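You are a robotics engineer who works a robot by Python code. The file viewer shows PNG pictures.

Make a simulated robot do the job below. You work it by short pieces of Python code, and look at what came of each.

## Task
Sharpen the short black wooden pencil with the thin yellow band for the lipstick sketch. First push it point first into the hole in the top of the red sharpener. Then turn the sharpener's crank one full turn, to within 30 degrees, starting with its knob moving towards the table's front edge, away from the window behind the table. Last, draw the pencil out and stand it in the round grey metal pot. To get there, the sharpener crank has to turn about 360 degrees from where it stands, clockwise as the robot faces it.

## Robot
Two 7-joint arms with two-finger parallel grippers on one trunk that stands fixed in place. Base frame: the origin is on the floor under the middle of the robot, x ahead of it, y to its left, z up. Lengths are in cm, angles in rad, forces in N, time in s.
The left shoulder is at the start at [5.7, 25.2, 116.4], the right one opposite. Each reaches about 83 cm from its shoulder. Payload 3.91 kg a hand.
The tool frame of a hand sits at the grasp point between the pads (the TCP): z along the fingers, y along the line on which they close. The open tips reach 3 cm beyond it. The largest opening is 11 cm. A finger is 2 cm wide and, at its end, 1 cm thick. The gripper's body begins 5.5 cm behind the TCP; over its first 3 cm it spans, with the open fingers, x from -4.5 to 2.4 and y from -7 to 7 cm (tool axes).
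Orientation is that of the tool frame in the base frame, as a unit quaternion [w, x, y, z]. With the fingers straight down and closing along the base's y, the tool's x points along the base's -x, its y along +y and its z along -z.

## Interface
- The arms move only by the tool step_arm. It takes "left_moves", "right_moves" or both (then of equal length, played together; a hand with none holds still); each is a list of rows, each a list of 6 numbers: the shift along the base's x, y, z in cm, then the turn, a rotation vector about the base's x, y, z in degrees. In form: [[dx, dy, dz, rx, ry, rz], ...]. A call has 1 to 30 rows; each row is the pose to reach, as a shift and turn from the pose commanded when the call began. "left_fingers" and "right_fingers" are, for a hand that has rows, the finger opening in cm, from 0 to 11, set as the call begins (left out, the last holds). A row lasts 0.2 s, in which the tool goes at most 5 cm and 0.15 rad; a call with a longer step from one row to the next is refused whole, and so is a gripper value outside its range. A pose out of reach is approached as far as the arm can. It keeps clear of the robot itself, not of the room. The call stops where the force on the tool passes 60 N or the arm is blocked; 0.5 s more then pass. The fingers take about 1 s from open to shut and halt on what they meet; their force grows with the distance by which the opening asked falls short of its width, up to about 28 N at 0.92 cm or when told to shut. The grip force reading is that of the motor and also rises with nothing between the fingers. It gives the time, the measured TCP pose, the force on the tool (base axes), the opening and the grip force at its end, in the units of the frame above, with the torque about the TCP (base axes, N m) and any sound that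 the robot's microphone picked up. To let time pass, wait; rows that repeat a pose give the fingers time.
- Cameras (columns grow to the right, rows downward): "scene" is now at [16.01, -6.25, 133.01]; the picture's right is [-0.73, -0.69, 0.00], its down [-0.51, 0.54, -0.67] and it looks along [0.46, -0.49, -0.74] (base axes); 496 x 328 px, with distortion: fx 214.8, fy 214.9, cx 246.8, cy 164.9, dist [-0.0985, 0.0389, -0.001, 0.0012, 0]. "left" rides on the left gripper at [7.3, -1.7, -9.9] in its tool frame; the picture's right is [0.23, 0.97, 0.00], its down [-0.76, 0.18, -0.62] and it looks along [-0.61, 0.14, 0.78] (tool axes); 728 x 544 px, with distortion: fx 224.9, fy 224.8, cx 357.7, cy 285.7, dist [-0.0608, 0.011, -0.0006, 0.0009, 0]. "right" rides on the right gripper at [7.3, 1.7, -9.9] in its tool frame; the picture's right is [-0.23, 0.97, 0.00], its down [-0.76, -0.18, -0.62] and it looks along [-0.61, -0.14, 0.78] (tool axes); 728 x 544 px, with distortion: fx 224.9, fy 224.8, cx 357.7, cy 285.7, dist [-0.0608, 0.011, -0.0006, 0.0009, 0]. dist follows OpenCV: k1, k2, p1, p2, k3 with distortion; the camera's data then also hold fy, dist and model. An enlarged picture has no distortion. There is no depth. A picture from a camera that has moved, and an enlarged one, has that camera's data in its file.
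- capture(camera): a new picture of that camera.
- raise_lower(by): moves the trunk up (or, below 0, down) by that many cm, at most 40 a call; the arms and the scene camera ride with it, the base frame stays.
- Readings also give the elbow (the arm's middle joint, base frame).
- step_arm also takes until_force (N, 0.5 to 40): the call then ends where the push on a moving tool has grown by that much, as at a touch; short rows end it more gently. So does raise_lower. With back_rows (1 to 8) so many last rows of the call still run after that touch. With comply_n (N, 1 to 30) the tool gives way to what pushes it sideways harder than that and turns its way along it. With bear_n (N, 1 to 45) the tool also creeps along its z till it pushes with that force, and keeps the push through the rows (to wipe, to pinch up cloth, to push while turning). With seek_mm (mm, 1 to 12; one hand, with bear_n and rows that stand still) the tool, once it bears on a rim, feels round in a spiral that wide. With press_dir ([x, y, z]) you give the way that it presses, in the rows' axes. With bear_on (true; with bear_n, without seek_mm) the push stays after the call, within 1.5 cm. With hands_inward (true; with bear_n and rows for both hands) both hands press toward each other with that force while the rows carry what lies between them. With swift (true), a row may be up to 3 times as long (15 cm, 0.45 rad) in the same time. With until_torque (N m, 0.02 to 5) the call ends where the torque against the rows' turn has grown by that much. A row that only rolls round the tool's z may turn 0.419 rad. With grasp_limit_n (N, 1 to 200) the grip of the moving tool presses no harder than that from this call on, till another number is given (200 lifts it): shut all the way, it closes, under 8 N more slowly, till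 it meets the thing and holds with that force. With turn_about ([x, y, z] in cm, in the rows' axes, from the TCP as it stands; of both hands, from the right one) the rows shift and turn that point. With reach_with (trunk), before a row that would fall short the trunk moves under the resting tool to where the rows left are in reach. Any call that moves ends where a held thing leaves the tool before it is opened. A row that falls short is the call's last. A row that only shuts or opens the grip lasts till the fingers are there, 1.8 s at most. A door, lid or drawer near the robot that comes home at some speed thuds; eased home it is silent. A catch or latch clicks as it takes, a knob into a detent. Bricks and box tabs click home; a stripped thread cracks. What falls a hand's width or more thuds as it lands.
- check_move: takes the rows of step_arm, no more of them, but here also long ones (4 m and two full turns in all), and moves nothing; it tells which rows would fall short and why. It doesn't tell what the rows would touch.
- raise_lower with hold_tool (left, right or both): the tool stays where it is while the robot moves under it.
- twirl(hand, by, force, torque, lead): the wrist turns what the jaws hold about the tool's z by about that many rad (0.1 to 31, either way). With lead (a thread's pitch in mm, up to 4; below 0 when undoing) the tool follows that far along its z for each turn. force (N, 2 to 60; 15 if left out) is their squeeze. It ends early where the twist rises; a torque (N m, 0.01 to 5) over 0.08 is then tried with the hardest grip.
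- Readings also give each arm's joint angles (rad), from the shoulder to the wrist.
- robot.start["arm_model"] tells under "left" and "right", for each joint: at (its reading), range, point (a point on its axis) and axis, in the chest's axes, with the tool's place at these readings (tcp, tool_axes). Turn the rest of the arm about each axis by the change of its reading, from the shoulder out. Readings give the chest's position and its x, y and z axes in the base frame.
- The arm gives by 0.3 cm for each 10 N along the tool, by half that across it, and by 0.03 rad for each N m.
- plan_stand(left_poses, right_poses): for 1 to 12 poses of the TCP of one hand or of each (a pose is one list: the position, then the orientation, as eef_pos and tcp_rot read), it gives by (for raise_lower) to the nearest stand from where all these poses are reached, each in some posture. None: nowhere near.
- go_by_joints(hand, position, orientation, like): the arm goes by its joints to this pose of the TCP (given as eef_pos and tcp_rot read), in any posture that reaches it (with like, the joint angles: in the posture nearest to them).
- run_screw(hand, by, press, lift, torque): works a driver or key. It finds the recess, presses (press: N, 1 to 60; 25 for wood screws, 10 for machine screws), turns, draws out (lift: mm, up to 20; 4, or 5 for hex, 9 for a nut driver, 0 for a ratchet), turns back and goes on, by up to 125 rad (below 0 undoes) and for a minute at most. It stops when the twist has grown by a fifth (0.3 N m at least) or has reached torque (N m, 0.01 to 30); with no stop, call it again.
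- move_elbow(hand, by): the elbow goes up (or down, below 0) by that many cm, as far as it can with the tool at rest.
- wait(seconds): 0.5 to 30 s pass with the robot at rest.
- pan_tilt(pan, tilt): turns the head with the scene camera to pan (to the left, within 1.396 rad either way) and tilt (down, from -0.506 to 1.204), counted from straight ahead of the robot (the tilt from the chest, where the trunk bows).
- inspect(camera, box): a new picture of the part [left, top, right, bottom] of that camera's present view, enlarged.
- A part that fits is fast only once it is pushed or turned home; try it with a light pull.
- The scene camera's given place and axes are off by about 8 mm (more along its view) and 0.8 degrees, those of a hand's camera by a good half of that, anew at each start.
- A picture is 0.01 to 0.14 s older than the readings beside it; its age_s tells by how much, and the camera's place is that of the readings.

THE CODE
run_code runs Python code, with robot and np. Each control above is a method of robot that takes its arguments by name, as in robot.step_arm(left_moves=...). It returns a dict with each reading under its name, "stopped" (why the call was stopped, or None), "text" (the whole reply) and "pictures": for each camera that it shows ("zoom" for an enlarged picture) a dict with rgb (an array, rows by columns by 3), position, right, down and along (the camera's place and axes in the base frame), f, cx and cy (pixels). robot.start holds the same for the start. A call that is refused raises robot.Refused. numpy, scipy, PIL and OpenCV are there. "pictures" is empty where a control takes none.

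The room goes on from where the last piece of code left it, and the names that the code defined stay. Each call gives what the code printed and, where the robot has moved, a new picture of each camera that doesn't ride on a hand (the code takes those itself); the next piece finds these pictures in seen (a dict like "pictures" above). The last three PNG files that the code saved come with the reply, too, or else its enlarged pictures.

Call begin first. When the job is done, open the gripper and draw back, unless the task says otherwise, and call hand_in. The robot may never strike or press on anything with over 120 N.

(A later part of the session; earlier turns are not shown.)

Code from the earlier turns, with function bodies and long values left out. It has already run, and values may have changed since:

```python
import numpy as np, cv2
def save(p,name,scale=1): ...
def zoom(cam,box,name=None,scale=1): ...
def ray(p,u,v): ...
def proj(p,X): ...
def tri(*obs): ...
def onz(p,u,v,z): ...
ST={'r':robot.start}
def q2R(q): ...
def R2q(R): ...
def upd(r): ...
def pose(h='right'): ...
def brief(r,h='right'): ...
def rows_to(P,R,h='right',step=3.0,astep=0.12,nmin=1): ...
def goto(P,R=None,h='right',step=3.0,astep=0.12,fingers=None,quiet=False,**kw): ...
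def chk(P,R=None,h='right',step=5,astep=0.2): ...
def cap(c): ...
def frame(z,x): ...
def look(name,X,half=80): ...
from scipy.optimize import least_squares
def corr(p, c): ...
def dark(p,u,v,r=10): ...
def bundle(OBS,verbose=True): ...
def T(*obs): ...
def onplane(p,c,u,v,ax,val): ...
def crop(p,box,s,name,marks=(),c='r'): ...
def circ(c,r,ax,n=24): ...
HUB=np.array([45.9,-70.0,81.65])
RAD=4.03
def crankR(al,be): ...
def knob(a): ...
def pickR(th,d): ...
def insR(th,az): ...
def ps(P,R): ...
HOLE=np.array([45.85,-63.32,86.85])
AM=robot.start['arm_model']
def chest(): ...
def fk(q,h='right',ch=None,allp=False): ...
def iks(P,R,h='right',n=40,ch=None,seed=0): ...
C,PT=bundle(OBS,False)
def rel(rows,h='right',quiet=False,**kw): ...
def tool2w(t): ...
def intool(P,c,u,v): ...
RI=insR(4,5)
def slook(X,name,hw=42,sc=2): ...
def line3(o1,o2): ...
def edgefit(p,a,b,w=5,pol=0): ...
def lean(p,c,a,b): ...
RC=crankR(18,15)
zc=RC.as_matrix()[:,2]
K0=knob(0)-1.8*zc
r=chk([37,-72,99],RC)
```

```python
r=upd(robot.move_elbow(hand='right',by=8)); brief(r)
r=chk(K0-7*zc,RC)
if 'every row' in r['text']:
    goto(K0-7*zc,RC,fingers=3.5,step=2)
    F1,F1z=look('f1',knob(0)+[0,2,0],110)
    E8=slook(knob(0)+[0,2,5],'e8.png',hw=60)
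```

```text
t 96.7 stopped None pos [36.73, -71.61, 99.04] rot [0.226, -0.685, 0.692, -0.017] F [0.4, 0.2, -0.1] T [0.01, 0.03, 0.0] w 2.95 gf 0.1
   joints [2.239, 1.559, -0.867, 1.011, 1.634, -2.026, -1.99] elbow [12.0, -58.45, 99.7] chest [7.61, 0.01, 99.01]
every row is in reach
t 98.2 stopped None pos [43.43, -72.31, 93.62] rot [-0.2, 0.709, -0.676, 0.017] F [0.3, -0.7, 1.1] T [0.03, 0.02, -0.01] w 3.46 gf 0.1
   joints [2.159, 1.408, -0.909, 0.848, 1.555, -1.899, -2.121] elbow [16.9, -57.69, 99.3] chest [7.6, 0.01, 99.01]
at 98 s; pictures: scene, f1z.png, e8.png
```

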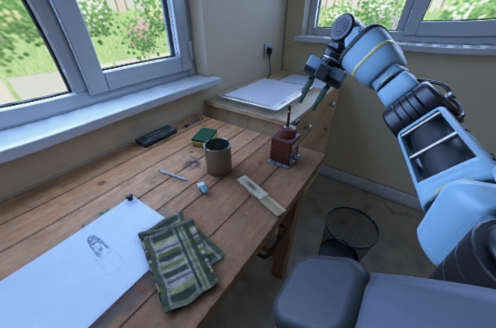

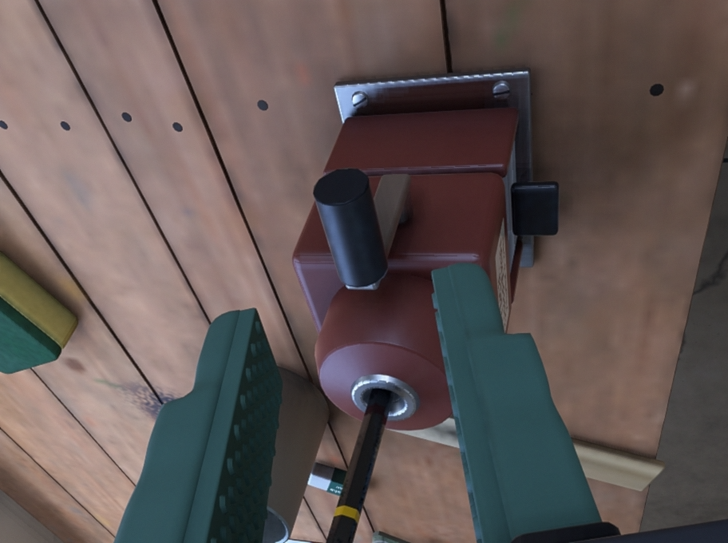

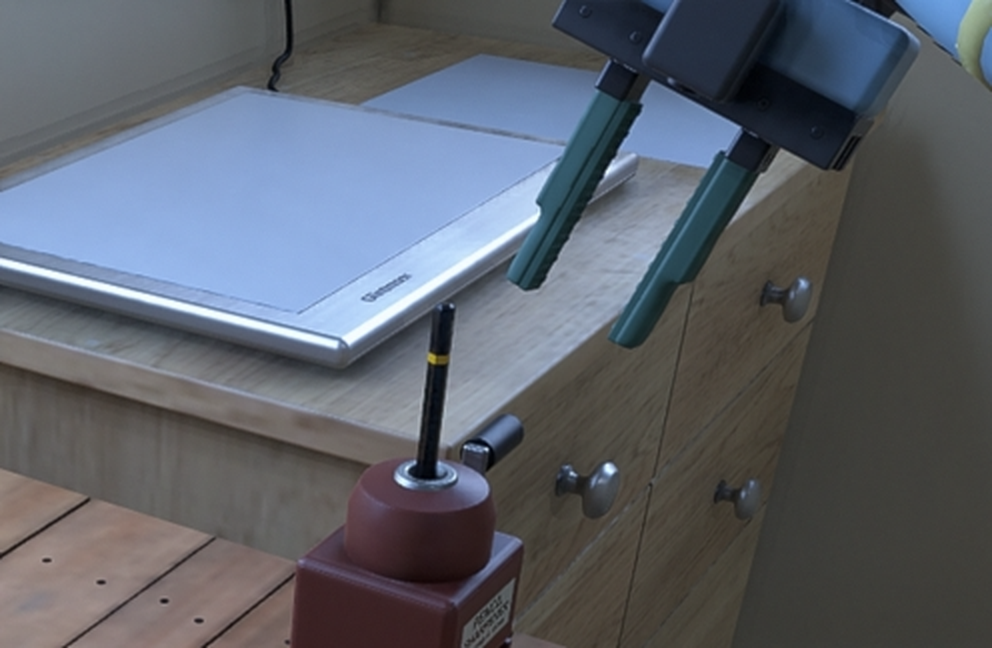

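```python
print('knob end',onplane(F1z,'r',340,186,1,-71.0),'hole',onplane(F1z,'r',384,397,2,86.85),'sC',onplane(F1z,'r',501,90,2,75.45),'sD',onplane(F1z,'r',359,99,2,75.45))
p,R=pose()
rv=list(np.degrees((RC*R.inv()).as_rotvec())); print(rv)
rows=[list((K0-p)*s)+rv for s in (0.33,0.66,1)]+[list(knob(a)-1.8*zc-p)+rv for a in np.radians(np.arange(15,361,15))]
print(robot.check_move(right_moves=[[float(x) for x in w] for w in rows])['text'])
# margins with the elbow left at its present swivel
q=np.array(ST['r']['right_joint angles'])
rg=np.array(AM['right']['range'])
for w in rows[::2]:
    P=p+np.array(w[:3]); q0=q.copy()
    s=least_squares(lambda x:np.r_[fk(x)[0]-P,20*(fk(x)[1]*RC.inv()).as_rotvec(),0.3*(x-q0)],q0); q=s.x
    print(q.round(2))
```

```text
knob end [ 45.78 -71.    85.5 ] hole [ 45.62 -63.7   86.85] sC [ 43.17 -67.5   75.45] sD [ 48.61 -67.51  75.45]
[np.float64(0.00321958398710405), np.float64(-0.1455076657915437), np.float64(-0.35993636333798407)]
every row is in reach
[ 2.08  1.44 -0.93  0.9   1.64 -1.82 -2.09]
[ 1.95  1.48 -1.    0.99  1.76 -1.67 -2.06]
[ 1.91  1.56 -1.04  1.07  1.83 -1.62 -2.06]
[ 1.88  1.62 -1.09  1.13  1.9  -1.55 -2.07]
[ 1.84  1.65 -1.15  1.16  1.95 -1.48 -2.1 ]
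[ 1.82  1.63 -1.18  1.15  1.98 -1.43 -2.12]
[ 1.81  1.58 -1.19  1.1   1.97 -1.41 -2.13]
[ 1.83  1.51 -1.18  1.02  1.93 -1.42 -2.13]
[ 1.88  1.44 -1.16  0.94  1.88 -1.46 -2.14]
[ 1.94  1.38 -1.15  0.87  1.81 -1.52 -2.14]
[ 2.01  1.35 -1.14  0.83  1.76 -1.58 -2.13]
[ 2.05  1.36 -1.12  0.85  1.74 -1.63 -2.11]
[ 2.07  1.41 -1.11  0.91  1.74 -1.66 -2.08]
[ 2.05  1.48 -1.12  0.99  1.78 -1.65 -2.06]
at 98 s; pictures: scene
```

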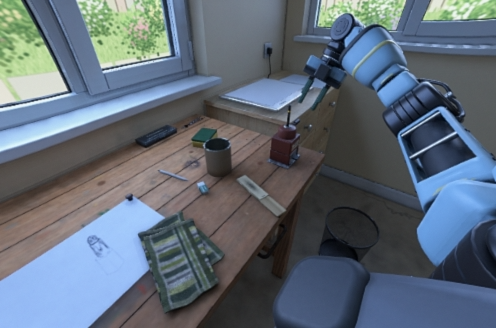

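```python
K0=knob(0)+[-0.05,0,0]-1.9*zc
goto(K0-2.5*zc,RC,step=1.0,until_force=5)
goto(K0,RC,step=0.5,until_force=4)
print(K0)
F2,F2z=look('f2',knob(0)+[0,1,-1],110)
E9=slook(knob(0)+[0,2,4],'e9.png',hw=60)
```

```text
t 100.2 stopped None pos [44.37, -71.17, 89.85] rot [-0.2, 0.705, -0.68, 0.019] F [0.8, -0.1, 0.6] T [0.02, 0.01, 0.01] w 3.46 gf 0.0
   joints [1.997, 1.471, -0.942, 0.967, 1.7, -1.751, -2.063] elbow [15.45, -58.17, 98.22] chest [7.61, 0.01, 99.01]
t 101.8 stopped None pos [45.3, -70.46, 87.37] rot [-0.2, 0.705, -0.68, 0.019] F [-0.1, 0.6, -0.9] T [-0.03, 0.02, 0.01] w 3.46 gf 0.0
   joints [1.927, 1.478, -0.967, 1.002, 1.754, -1.667, -2.051] elbow [15.05, -58.23, 97.85] chest [7.61, 0.01, 99.01]
[ 45.28287376 -70.49175619  87.4254351 ]
at 102 s; pictures: scene, f2z.png, e9.png
```

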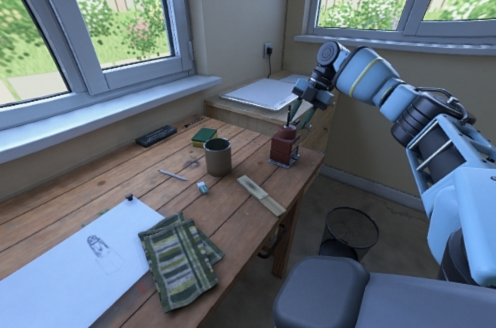

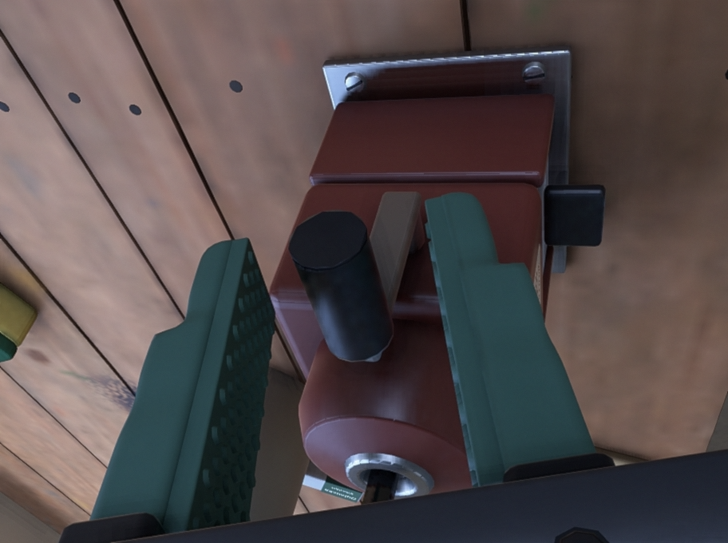

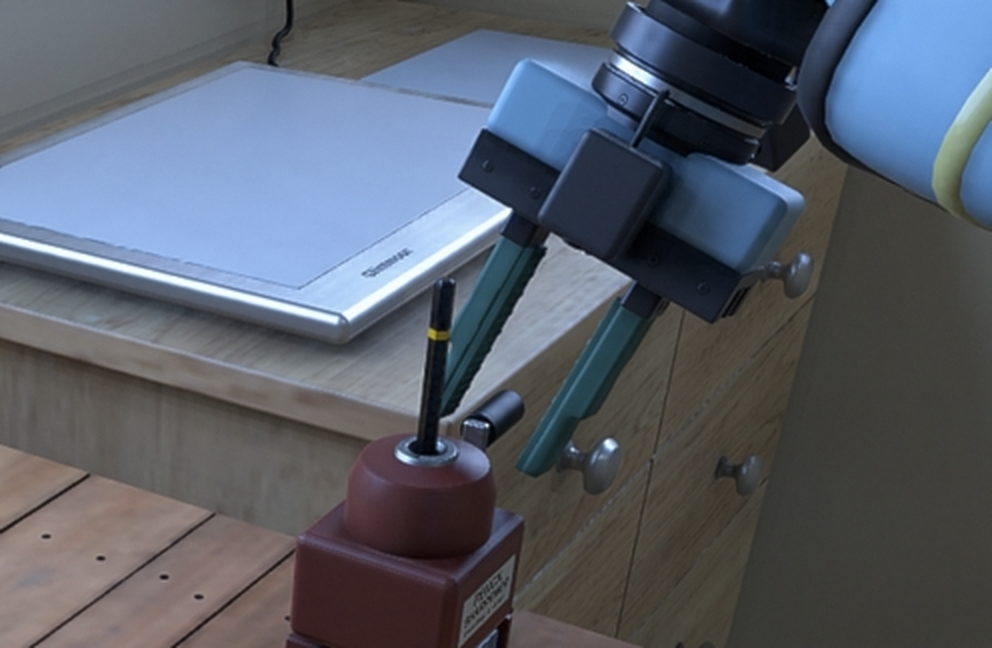

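```python
ke=T((F2z,329,241,'r'),(F1z,340,186,'r'),(E9,512/2,405/2,'s')); print(ke)
p,R=pose(); print('knob end in tool',R.inv().apply(onplane(F2z,'r',329,241,1,-71.0)-p))
rel([[0,0,0]]*3,right_fingers=2.0)
rel([[0,0,0]]*4,right_fingers=0,grasp_limit_n=7)
rel([[0,0,0]]*4,right_fingers=0,grasp_limit_n=15)
F3,F3z=look('f3',knob(0)+[0,1,-1],110)
```

```text
(array([ 45.64, -71.17,  85.85]), [0.07, 0.07, 0.01])
knob end in tool [0.94090421 0.11581482 1.43982158]
t 103.0 stopped None pos [45.29, -70.49, 87.37] rot [-0.204, 0.708, -0.676, 0.018] F [1.3, 0.4, -0.5] T [0.0, -0.03, -0.03] w 1.97 gf 0.0
   joints [1.923, 1.478, -0.965, 0.995, 1.763, -1.667, -2.065] elbow [15.05, -58.23, 97.85] chest [7.61, 0.01, 99.01]
t 104.4 stopped None pos [45.29, -70.48, 87.38] rot [-0.205, 0.707, -0.676, 0.019] F [0.5, 0.3, 1.7] T [0.0, -0.05, 0.01] w 1.47 gf 7.9
   joints [1.922, 1.48, -0.965, 0.997, 1.766, -1.665, -2.065] elbow [15.05, -58.23, 97.85] chest [7.6, 0.02, 99.01]
t 105.3 stopped None pos [45.3, -70.48, 87.38] rot [-0.202, 0.708, -0.676, 0.018] F [1.5, -0.7, 2.1] T [0.08, -0.04, -0.04] w 1.43 gf 14.1
   joints [1.925, 1.477, -0.965, 0.995, 1.759, -1.669, -2.063] elbow [15.33, -58.1, 97.79] chest [7.6, 0.02, 99.01]
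at 105 s; pictures: scene, f3z.png
```

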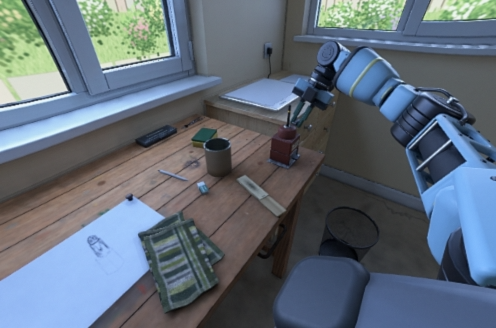

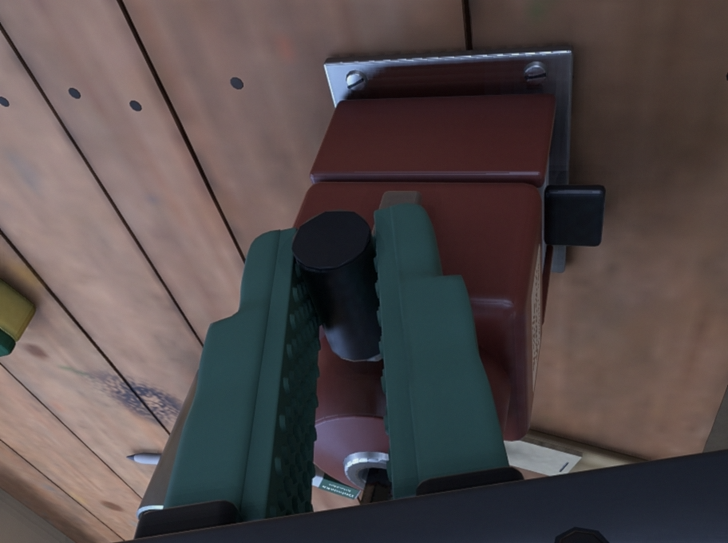

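```python
P0=pose()[0].copy(); CEN=P0-[0,0,RAD]
ANG=0.0
def meas_ang():
    v=pose()[0]-CEN; return np.degrees(np.arctan2(-v[0],v[2]))%360, np.hypot(v[0],v[2]), v[1]
def turn(to,stepdeg=5,guard=14,extra=(0,0,0)):
    global ANG
    n=int(np.ceil(abs(to-ANG)/stepdeg)); a=np.radians(np.linspace(ANG,to,n+1))
    rows=[list(knob(x)-knob(a[0])+np.array(extra)*(i+1)/n) for i,x in enumerate(a[1:])]
    r=rel(rows+[rows[-1]]*2,quiet=True,until_force=guard)
    if not r['stopped']: ANG=to
    F=np.array(r['right_force']); t=np.radians(ANG); er=np.array([-np.sin(t),0,np.cos(t)]); et=np.array([-np.cos(t),0,-np.sin(t)])
    print(ANG,'meas',np.round(meas_ang(),2),'F',F,'rad %.1f tan %.1f'%(F@er,F@et),'w',r['right_grip_width'],r['stopped'],r['right_joint angles'],[l for l in r['text'].split('\n') if 'sound' in l or 'reach' in l])
    return r
for to in (30,60,90):
    r=turn(to)
    if r['stopped'] or np.linalg.norm(r['right_force'])>12: break
F4,F4z=look('f4',knob(np.radians(ANG))+[0,1,-1],110)
E10=slook(HUB+[0,2,5],'e10.png',hw=60)
```

```text
30 meas [2.827e+01 4.200e+00 2.000e-02] F [1.  1.8 1.6] rad 0.9 tan -1.7 w 1.43 None [1.868, 1.562, -0.99, 1.08, 1.841, -1.614, -2.061] []
60 meas [56.95  3.96  0.08] F [2.  2.2 2.4] rad -0.5 tan -3.1 w 1.44 None [1.817, 1.628, -1.038, 1.141, 1.918, -1.541, -2.08] []
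90 meas [8.855e+01 3.960e+00 6.000e-02] F [3.9 0.8 1.6] rad -3.9 tan -1.6 w 1.43 None [1.775, 1.655, -1.091, 1.164, 1.972, -1.466, -2.107] []
at 111 s; pictures: scene, f4z.png, e10.png
```

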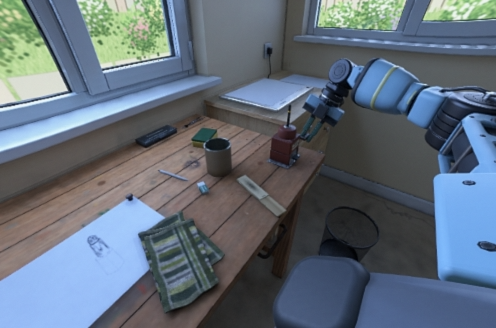

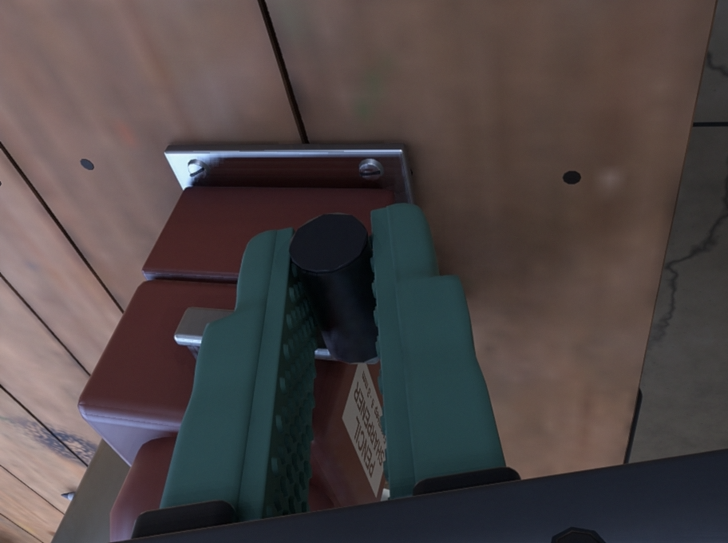

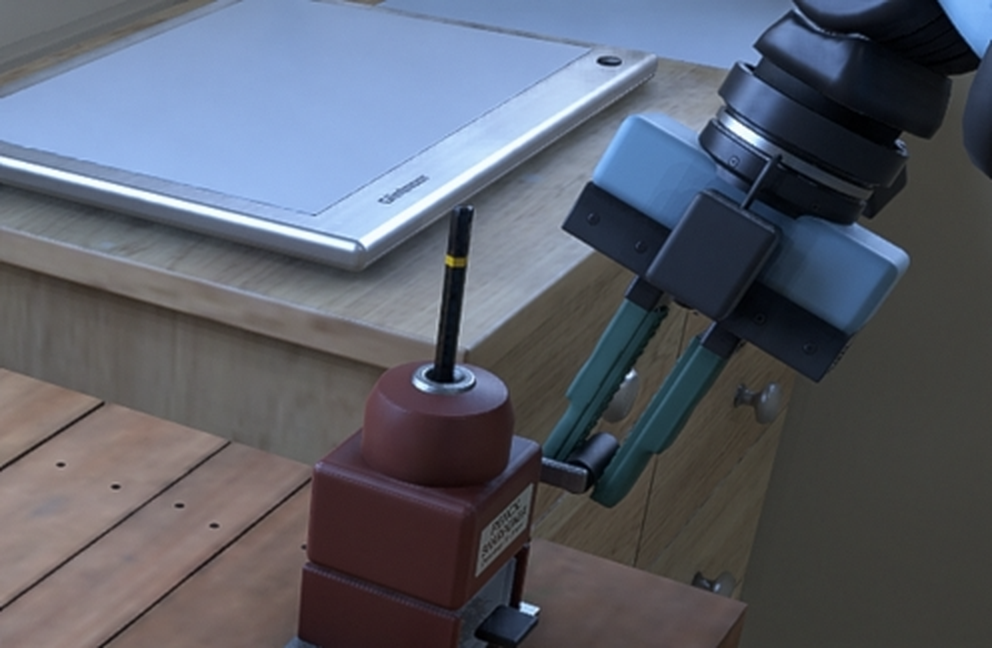

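```python
for to in (120,150,180):
    r=turn(to,guard=10,extra=(0.02,0,0))
    if r['stopped'] or np.linalg.norm(r['right_force'])>12: break
F5,F5z=look('f5',knob(np.radians(ANG))+[0,1,0],130)
E11=slook(HUB+[0,2,5],'e11.png',hw=60)
```

```text
120 meas [1.201e+02 3.850e+00 1.000e-02] F [1.2 0.9 4.4] rad -3.2 tan -3.2 w 1.43 None [1.745, 1.639, -1.122, 1.152, 1.995, -1.412, -2.128] []
150 meas [ 1.4892e+02  4.2000e+00 -6.0000e-02] F [-2.6 -0.6  0. ] rad 1.3 tan -2.3 w 1.44 None [1.73, 1.595, -1.129, 1.114, 1.984, -1.391, -2.136] []
180 meas [1.7962e+02 4.4900e+00 7.0000e-02] F [-2.8  1.2  0.1] rad -0.1 tan -2.8 w 1.43 None [1.744, 1.517, -1.103, 1.033, 1.934, -1.415, -2.138] []
at 116 s; pictures: scene, f5z.png, e11.png
```

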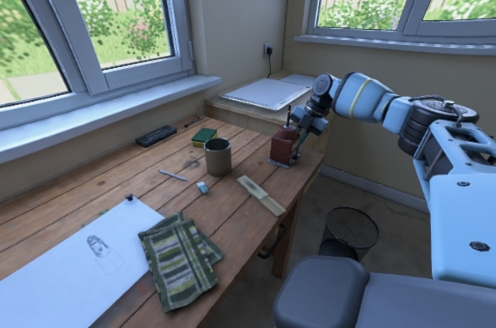

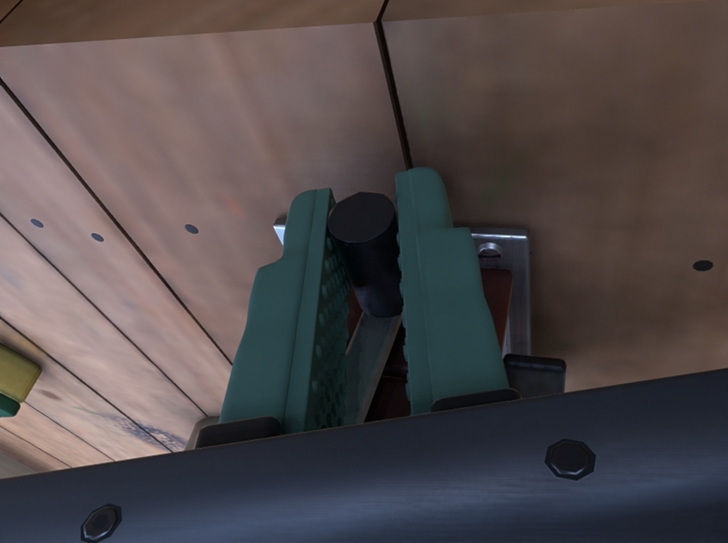

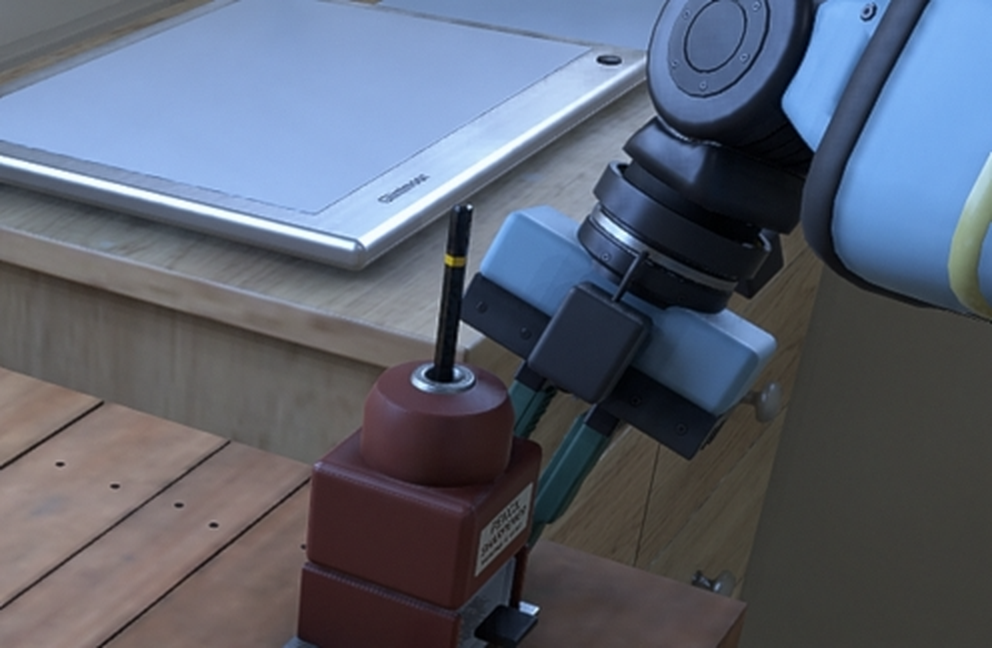

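```python
for to in (210,240,270):
    r=turn(to,guard=10)
    if r['stopped'] or np.linalg.norm(r['right_force'])>12: break
F6,F6z=look('f6',knob(np.radians(ANG))+[-1,1,0],130)
E12=slook(HUB+[0,2,5],'e12.png',hw=60)
```

```text
210 meas [2.112e+02 4.210e+00 4.000e-02] F [ 1.7 -2.4 -0.5] rad 1.3 tan 1.2 w 1.43 None [1.794, 1.442, -1.066, 0.951, 1.862, -1.466, -2.133] []
240 meas [ 2.396e+02  4.150e+00 -7.000e-02] F [-4.5  1.9  2.5] rad -5.1 tan -0.1 w 1.43 None [1.927, 1.381, -1.131, 0.867, 1.817, -1.52, -2.142] []
270 meas [2.6813e+02 3.9900e+00 4.0000e-02] F [-3.2  3.7 -0.2] rad -3.2 tan -0.2 w 1.43 None [1.983, 1.354, -1.107, 0.836, 1.765, -1.576, -2.133] []
at 123 s; pictures: scene, f6z.png, e12.png
```

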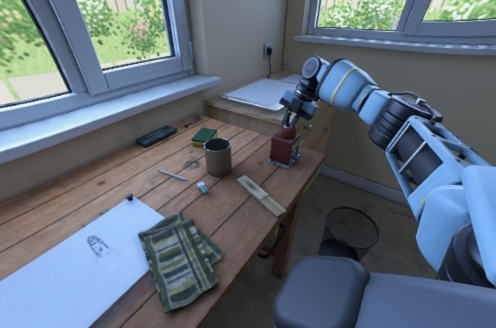

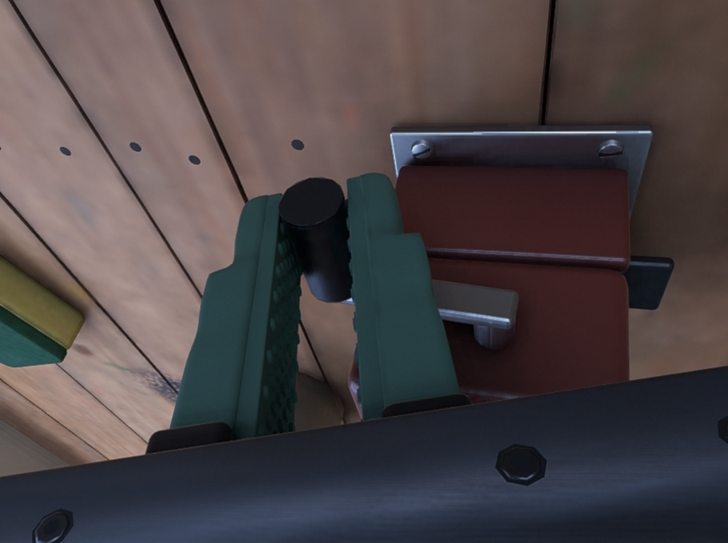

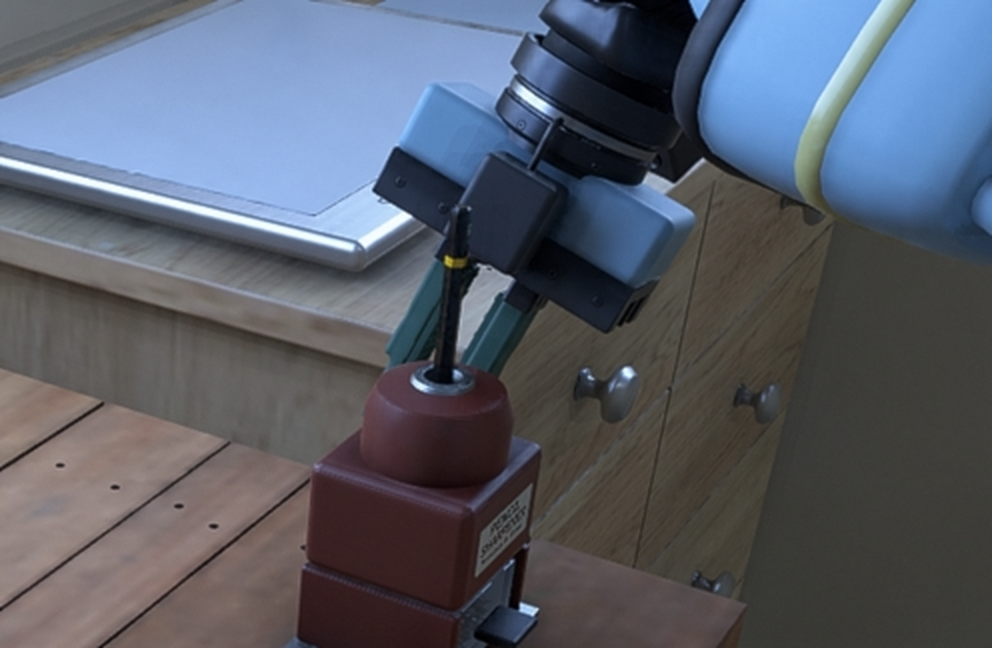

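```python
for to in (300,330,362):
    r=turn(to,guard=10,extra=(-0.03,0.02,0))
    if r['stopped'] or np.linalg.norm(r['right_force'])>12: break
F7,F7z=look('f7',knob(0)+[0,1,-1],110)
E13=slook(HUB+[0,2,5],'e13.png',hw=60)
```

```text
300 meas [ 2.9764e+02  4.0500e+00 -1.0000e-01] F [1.8 1.  0.2] rad 1.7 tan -0.7 w 1.43 None [2.021, 1.365, -1.086, 0.853, 1.735, -1.621, -2.112] []
300 meas [ 3.2756e+02  4.4600e+00 -1.0000e-02] F [ 0.4 -0.7  2.3] rad 1.5 tan 1.8 w 1.43 stopped in row 7 (right hand): the force on the tool changed by as much as was asked; the commanded pose now lies on the row's line, as far along as the tool got [2.033, 1.408, -1.063, 0.911, 1.738, -1.648, -2.086] []
at 126 s; pictures: scene, f7z.png, e13.png
```

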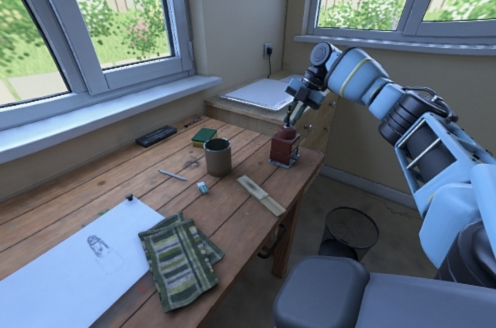

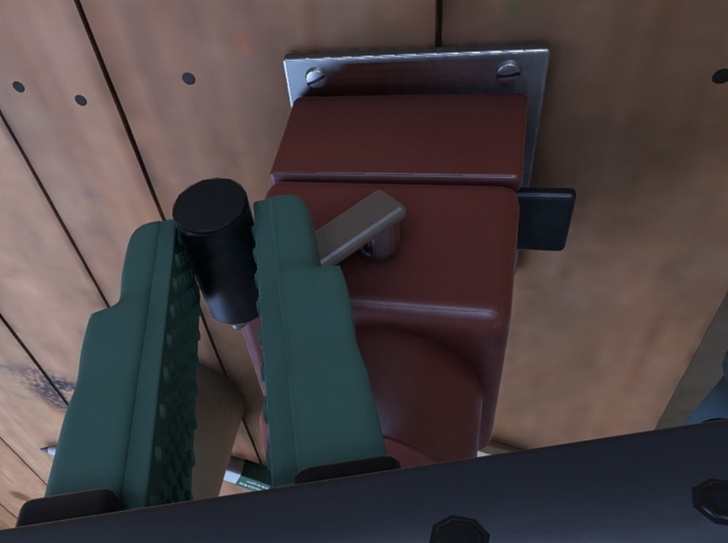

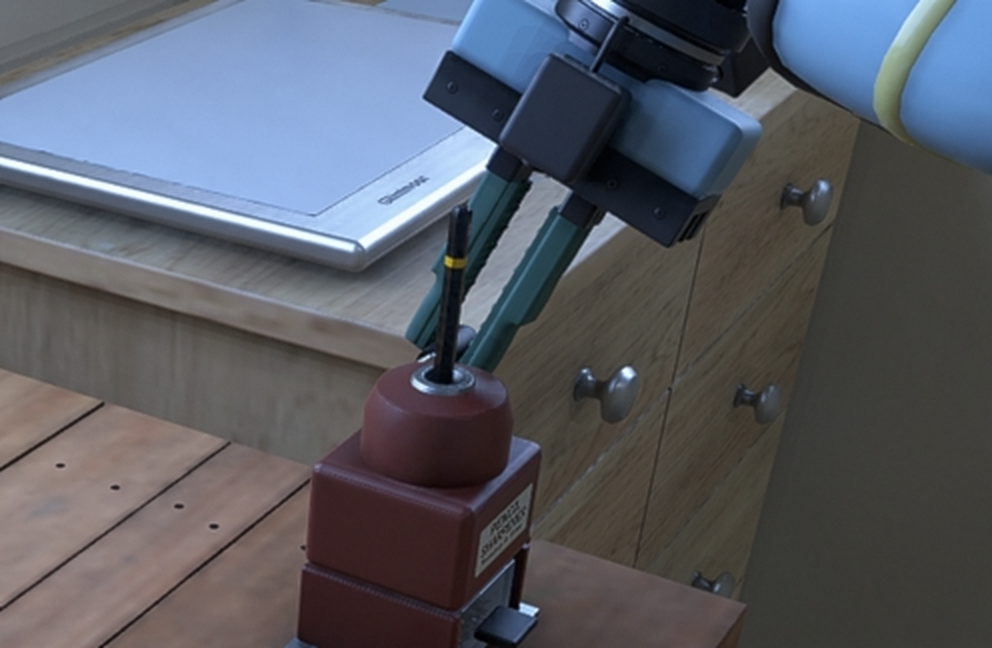

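```python
ANG=328.5
for to in (345,362):
    r=turn(to,stepdeg=3,guard=14)
    if r['stopped'] or np.linalg.norm(r['right_force'])>12: break
F7,F7z=look('f7',knob(0)+[0,1,-1],110)
E13=slook(HUB+[0,2,5],'e13.png',hw=60)
```

```text
345 meas [3.4067e+02 4.8300e+00 5.0000e-02] F [ 5.9 -2.3  5. ] rad 6.4 tan -4.4 w 1.44 None [2.019, 1.452, -1.054, 0.967, 1.761, -1.635, -2.068] []
362 meas [3.5658e+02 4.7000e+00 1.7000e-01] F [ 3.9 -0.4 10.5] rad 10.4 tan -4.3 w 1.43 None [2.002, 1.492, -1.054, 1.009, 1.787, -1.632, -2.065] []
at 130 s; pictures: scene, f7z.png, e13.png
```

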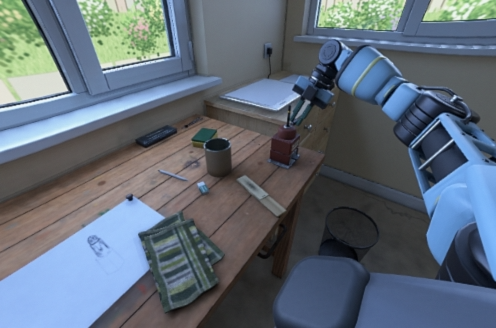

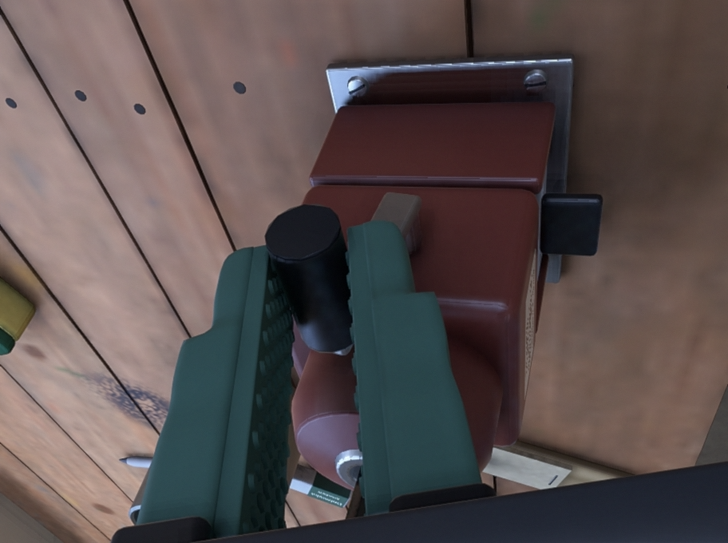

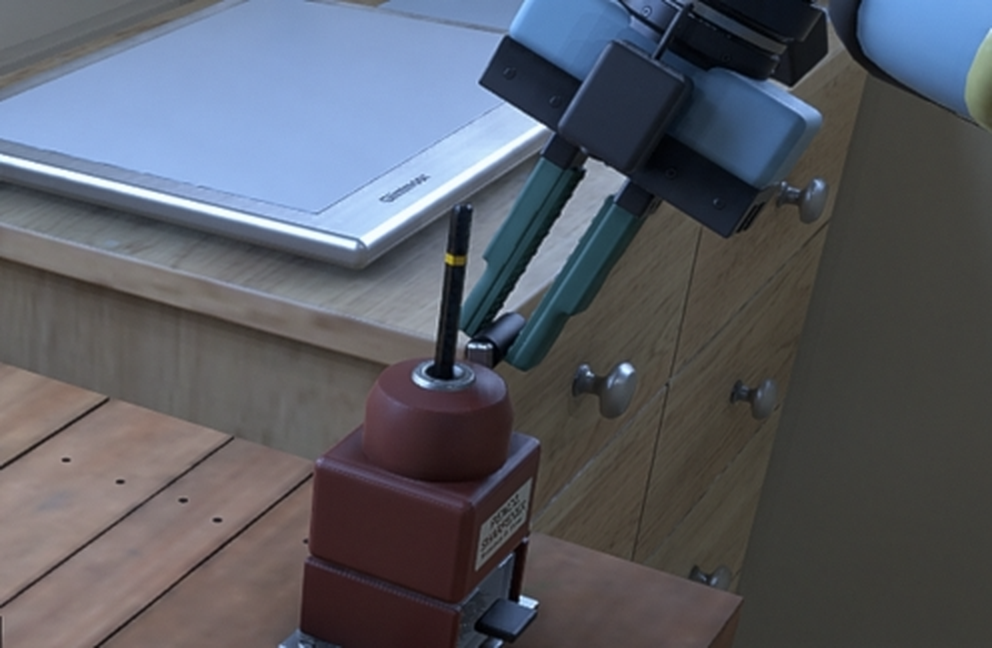

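```python
rel([[-0.1,0,0.1],[-0.2,0,0.18],[-0.3,0,0.22],[-0.4,0,0.25],[-0.4,0,0.25],[-0.4,0,0.25]])
print(meas_ang())
rel([[0,0,0]]*4,right_fingers=3.5)
F8,F8z=look('f8',knob(0)+[0,1,-1],110)
ke=onplane(F8z,'r',329,241,1,-71.0)
```

```text
t 131.2 stopped None pos [45.14, -70.43, 88.01] rot [-0.21, 0.707, -0.675, 0.031] F [2.5, -0.9, 2.4] T [0.01, -0.19, -0.02] w 1.43 gf 15.0
   joints [1.997, 1.504, -1.054, 1.021, 1.794, -1.635, -2.061] elbow [13.86, -58.28, 98.29] chest [7.69, 0.05, 98.96]
(np.float64(1.9664645682957123), np.float64(4.662745972064112), np.float64(0.04999999999999716))
t 132.8 stopped None pos [45.13, -70.43, 88.02] rot [-0.212, 0.706, -0.675, 0.031] F [0.7, 0.4, 0.2] T [-0.01, -0.01, 0.03] w 3.54 gf 0.1
   joints [1.997, 1.504, -1.054, 1.025, 1.794, -1.634, -2.059] elbow [14.31, -58.12, 98.3] chest [7.6, 0.03, 99.11]
at 133 s; pictures: scene, f8z.png
```

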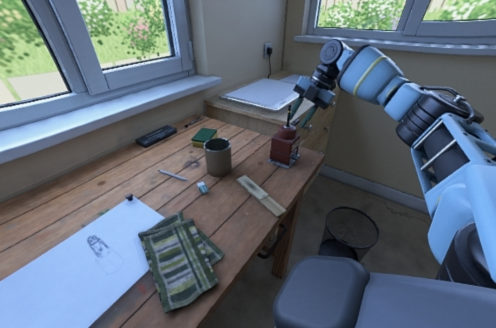

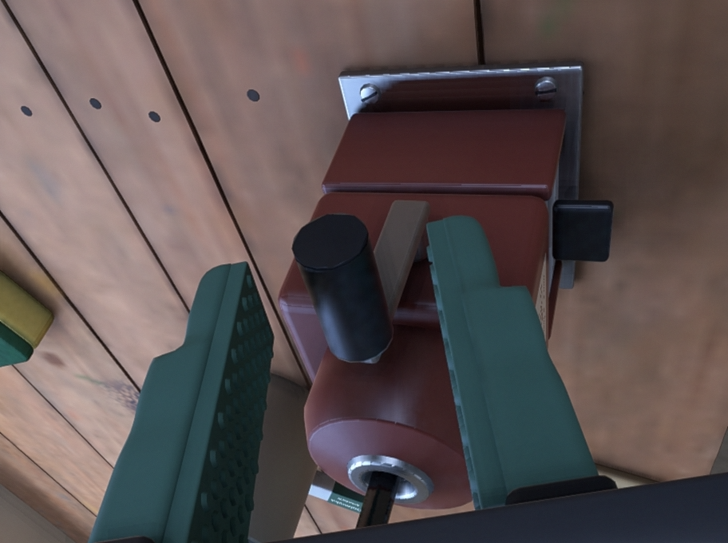

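```python
print('knob end before',onplane(F2z,'r',329,241,1,-71.0),'after',onplane(F8z,'r',330,242,1,-71.0),'screws',onplane(F2z,'r',354,83,2,75.45),onplane(F8z,'r',369,94,2,75.45))
p,R=pose()
goto(p-6*zc,RC,step=1.5)
r=upd(robot.raise_lower(by=14,hold_tool='right')); brief(r); brief(r,'left')
E14=slook(HUB+[0,2,5],'e14.png',hw=50)
```

```text
knob end before [ 45.69 -71.    85.78] after [ 45.65 -71.    85.79] screws [ 48.67 -67.32  75.45] [ 48.54 -67.27  75.45]
t 134.2 stopped None pos [43.21, -72.02, 93.57] rot [-0.2, 0.706, -0.68, 0.016] F [0.2, 0.3, 0.5] T [0.01, -0.01, 0.01] w 3.54 gf 0.0
   joints [2.168, 1.426, -0.946, 0.88, 1.587, -1.887, -2.093] elbow [16.54, -58.03, 99.15] chest [7.6, 0.04, 99.11]
t 136.9 stopped None pos [43.22, -72.04, 93.46] rot [-0.199, 0.706, -0.68, 0.015] F [-0.6, -0.5, -0.7] T [0.0, -0.01, 0.0] w 3.54 gf 0.1
   joints [1.761, 1.463, -1.185, 0.906, 1.887, -1.496, -2.182] elbow [13.21, -58.07, 109.93] chest [5.21, 0.08, 111.98]
t 136.9 stopped None pos [29.89, 27.11, 121.07] rot [-0.001, -0.001, 1.0, 0.0] F [0.7, -0.1, -0.3] T [-0.04, 0.01, -0.01] w 10.99 gf 0.1
   joints [2.845, 1.035, -1.414, 2.1, -0.75, 2.014, -1.848] elbow [20.42, 52.32, 124.93] chest [5.21, 0.08, 111.98]
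at 137 s; pictures: scene, e14.png
```

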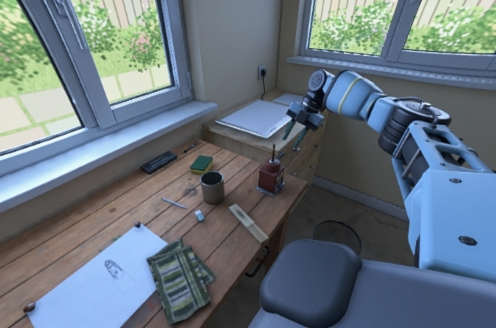

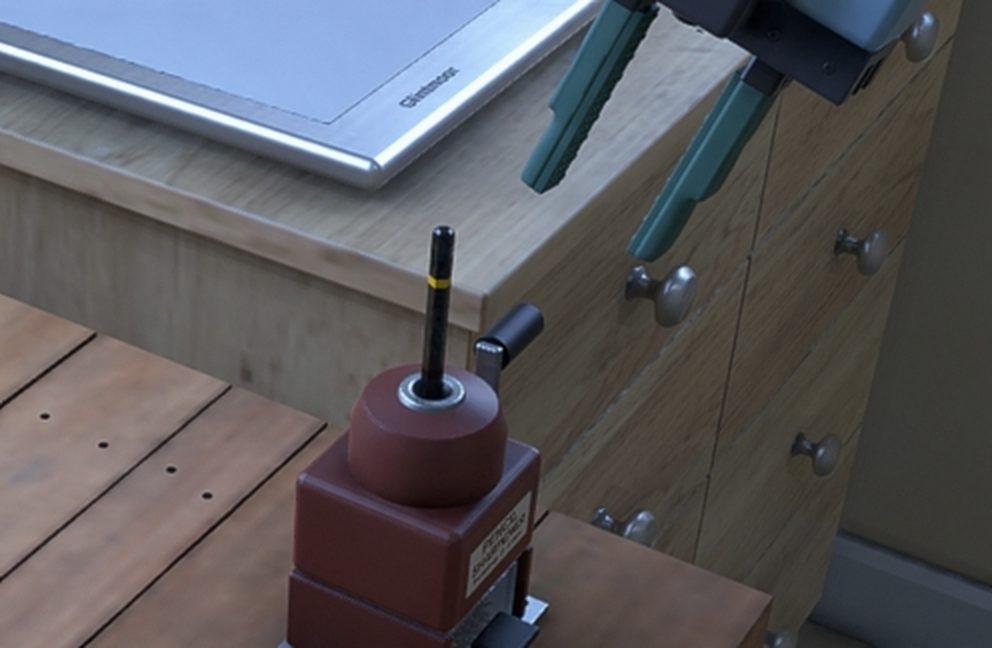

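```python
def yawR(az): az=np.radians(az); return frame([0,0,-1],[np.cos(az),np.sin(az),0])
RG=yawR(-115)
goto([43,-70,102],crankR(8,5))
r=chk([58.8,-43,99],RG)
goto([50,-55,102],RG)
goto([58.8,-43,99],RG)
POT=np.array([58.8,-46.7,84.0])
G1,G1z=look('g1',POT+[0,0,-3],100)
E15=slook(POT+[0,0,-3],'e15.png',hw=42)
```

```text
t 138.1 stopped None pos [43.02, -70.15, 102.08] rot [-0.079, 0.708, -0.702, 0.02] F [0.6, 0.1, 0.1] T [0.0, -0.01, 0.01] w 3.54 gf 0.0
   joints [1.963, 1.428, -1.075, 1.072, 1.501, -1.796, -1.937] elbow [14.48, -57.89, 111.4] chest [5.22, 0.05, 111.98]
every row is in reach
t 139.8 stopped None pos [50.11, -54.86, 101.93] rot [0.001, -0.539, 0.843, 0.0] F [-0.6, -0.4, -0.8] T [0.02, -0.02, 0.04] w 3.54 gf 0.1
   joints [1.957, 1.22, -1.105, 1.374, 1.457, -1.909, -1.014] elbow [20.74, -55.45, 110.98] chest [5.07, -0.05, 112.19]
t 141.3 stopped None pos [58.72, -42.89, 99.21] rot [-0.001, -0.535, 0.845, 0.001] F [-0.2, 0.5, -0.2] T [0.0, 0.01, 0.01] w 3.54 gf 0.2
   joints [1.962, 0.897, -1.155, 1.26, 1.401, -1.861, -0.806] elbow [30.08, -49.55, 109.61] chest [5.06, -0.04, 112.21]
at 141 s; pictures: scene, g1z.png, e15.png
```

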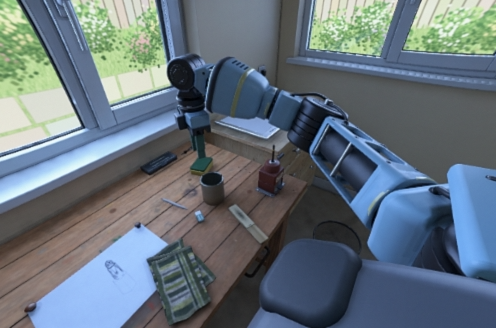

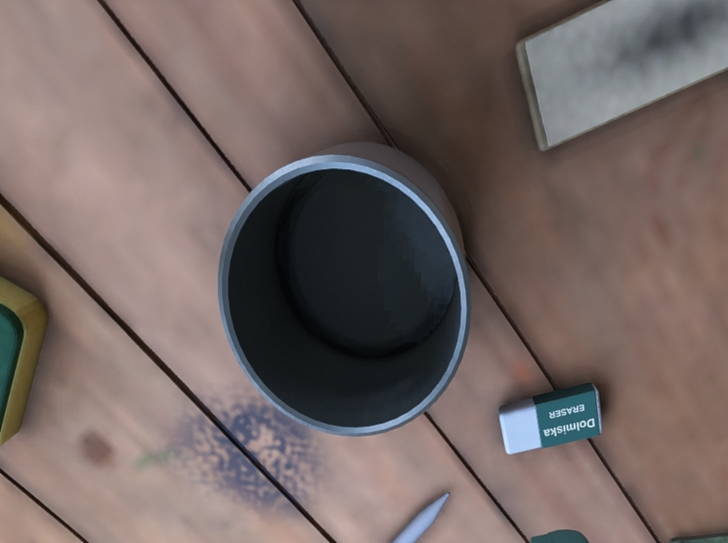

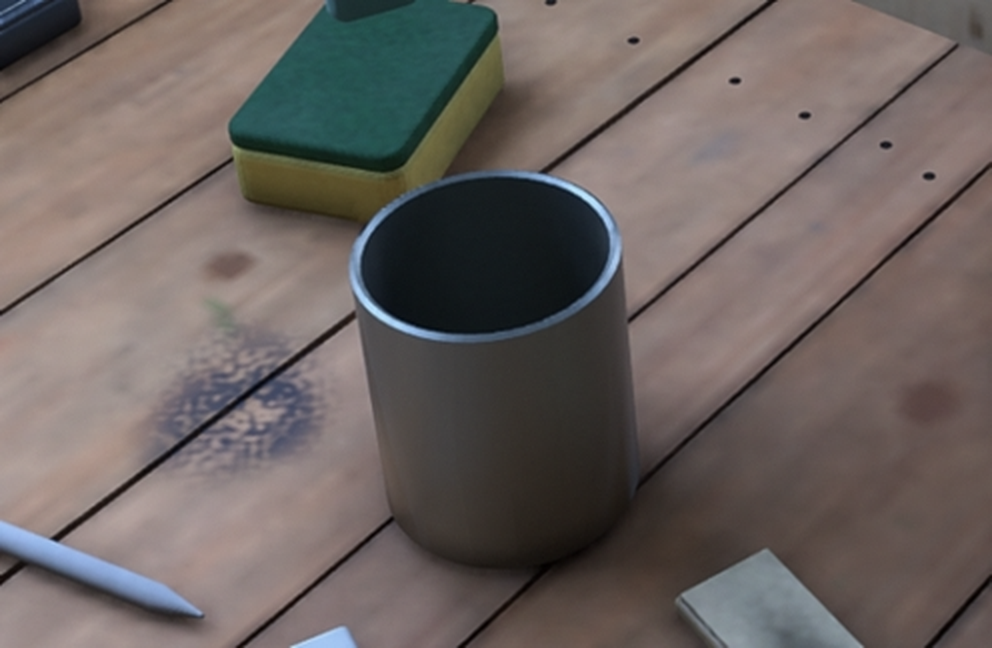

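```python
rimG=[(335,169),(229,285),(360,428),(461,300),(420,208),(262,200),(270,388),(440,380)]
rimS=[(495,178),(359,268),(460,333),(611,243),(570,305),(400,200),(575,193),(390,314)]
def rimres(x):
    out=[]
    for pts,p,c,s in ((rimG,G1z,'r',1),(rimS,E15,'s',2)):
        for u,v in pts:
            o,dd=ray(corr(p,C[c]),u/s,v/s); X=o+dd*(x[2]-o[2])/dd[2]; out.append(np.hypot(*(X[:2]-x[:2]))-x[3])
    return out
s=least_squares(rimres,[58.8,-46.7,84,3.4]); print(s.x.round(2),np.round(s.fun,2)); POT=s.x[:3]; POTR=s.x[3]
goto([50,-55,102],RG)
goto([45.85,-63.3,99.5],RG,fingers=3.0)
H1,H1z=look('h1',HOLE+[0,0,6],90)
E16=slook(HOLE+[0,0,6],'e16.png',hw=42)
```

```text
[ 59.38 -46.8   83.53   3.57] [ 0.13 -0.02 -0.11  0.05  0.1   0.09 -0.16 -0.07 -0.11  0.12 -0.03 -0.1
 -0.11  0.22 -0.08  0.07]
t 142.9 stopped None pos [50.23, -55.13, 101.83] rot [0.002, -0.54, 0.842, 0.002] F [-0.3, 0.2, 0.4] T [0.0, 0.0, 0.0] w 3.54 gf 0.1
   joints [1.936, 1.22, -1.094, 1.363, 1.452, -1.901, -1.026] elbow [20.91, -55.46, 111.08] chest [4.98, -0.03, 112.58]
t 144.1 stopped None pos [45.47, -63.13, 99.41] rot [-0.001, -0.536, 0.844, -0.003] F [0.5, 0.1, 0.3] T [-0.03, 0.0, 0.03] w 3.03 gf 0.1
   joints [1.854, 1.37, -1.084, 1.299, 1.445, -1.824, -1.23] elbow [15.99, -57.32, 110.94] chest [4.98, -0.03, 112.58]
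at 144 s; pictures: scene, h1z.png, e16.png
```

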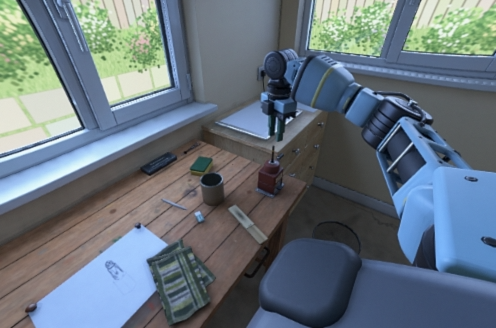

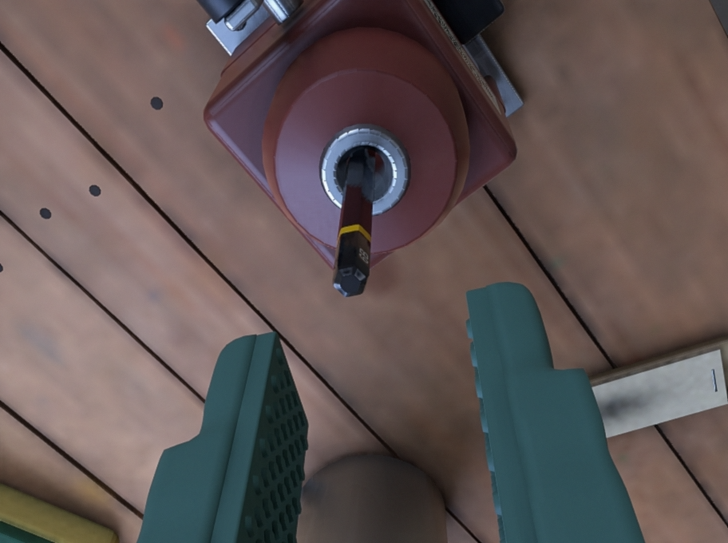

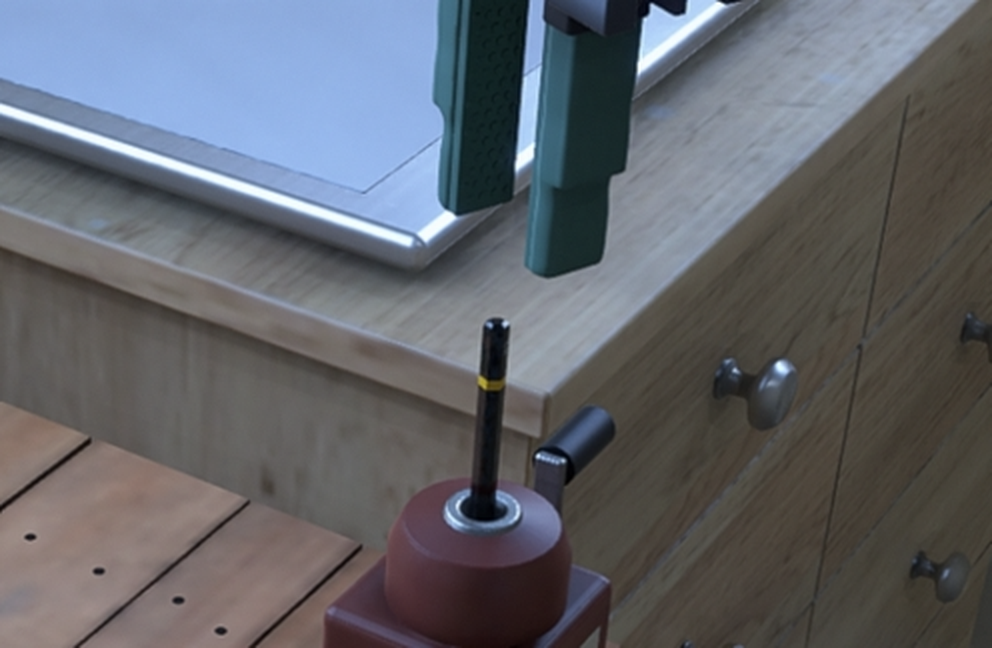

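```python
top=T((H1z,349,281,'r'),(E16,496/2,323/2,'s')); print('top',top, 'hole',T((H1z,365,171,'r'),(E16,483/2,509/2,'s')))
p,R=pose()
for u,v in ((276,333),(467,292)):
    o,dd=intool(H1z,'r',u,v); print('finger corner in tool',(o+dd*(3-o[2])/dd[2]).round(2))
print('top in tool',R.inv().apply(top[0]-p).round(2))
for t in ([1,1.5,3],[-1,1.5,3],[1,-1.5,3],[-1,-1.5,3]): print(t,(2*proj(corr(E16,C['s']),p+R.apply(t))).round(0))
```

```text
top (array([ 45.97, -63.41,  93.16]), [0.02, 0.02]) hole (array([ 45.83, -63.34,  86.7 ]), [0.02, 0.02])
finger corner in tool [ 0.82 -1.51  3.  ]
finger corner in tool [0.85 1.75 3.  ]
top in tool [ 0.01 -0.55  6.25]
[1, 1.5, 3] [576. 246.]
[-1, 1.5, 3] [517. 263.]
[1, -1.5, 3] [513. 201.]
[-1, -1.5, 3] [455. 217.]
at 144 s; pictures: none, as the robot has not moved
```

```python
dv=R.apply([0,-0.58,0]); dv[2]=0
rel([dv*0.5,dv,dv+[0,0,-1],dv+[0,0,-2]])
p,R=pose()
dz=(93.16-1.6+3.05)-p[2]; print(dz)
rel([[0,0,dz*i/6] for i in range(1,7)],until_force=3)
H2,H2z=look('h2',HOLE+[0,0,5],90)
E17=slook(HOLE+[0,0,6],'e17.png',hw=42)
```

```text
t 145.4 stopped None pos [45.97, -63.65, 97.43] rot [-0.002, -0.537, 0.843, -0.004] F [0.8, -0.7, -0.2] T [-0.02, -0.01, 0.01] w 3.03 gf 0.1
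   joints [1.817, 1.358, -1.091, 1.274, 1.442, -1.777, -1.243] elbow [16.46, -57.11, 110.62] chest [4.98, -0.03, 112.58]
-2.8200000000000074
t 147.0 stopped None pos [46.13, -63.55, 94.63] rot [-0.002, -0.537, 0.843, -0.004] F [0.1, 0.0, -0.1] T [0.01, -0.01, 0.01] w 3.03 gf 0.1
   joints [1.751, 1.368, -1.105, 1.285, 1.459, -1.7, -1.239] elbow [15.87, -57.4, 109.94] chest [4.97, -0.03, 112.58]
at 147 s; pictures: scene, h2z.png, e17.png
```

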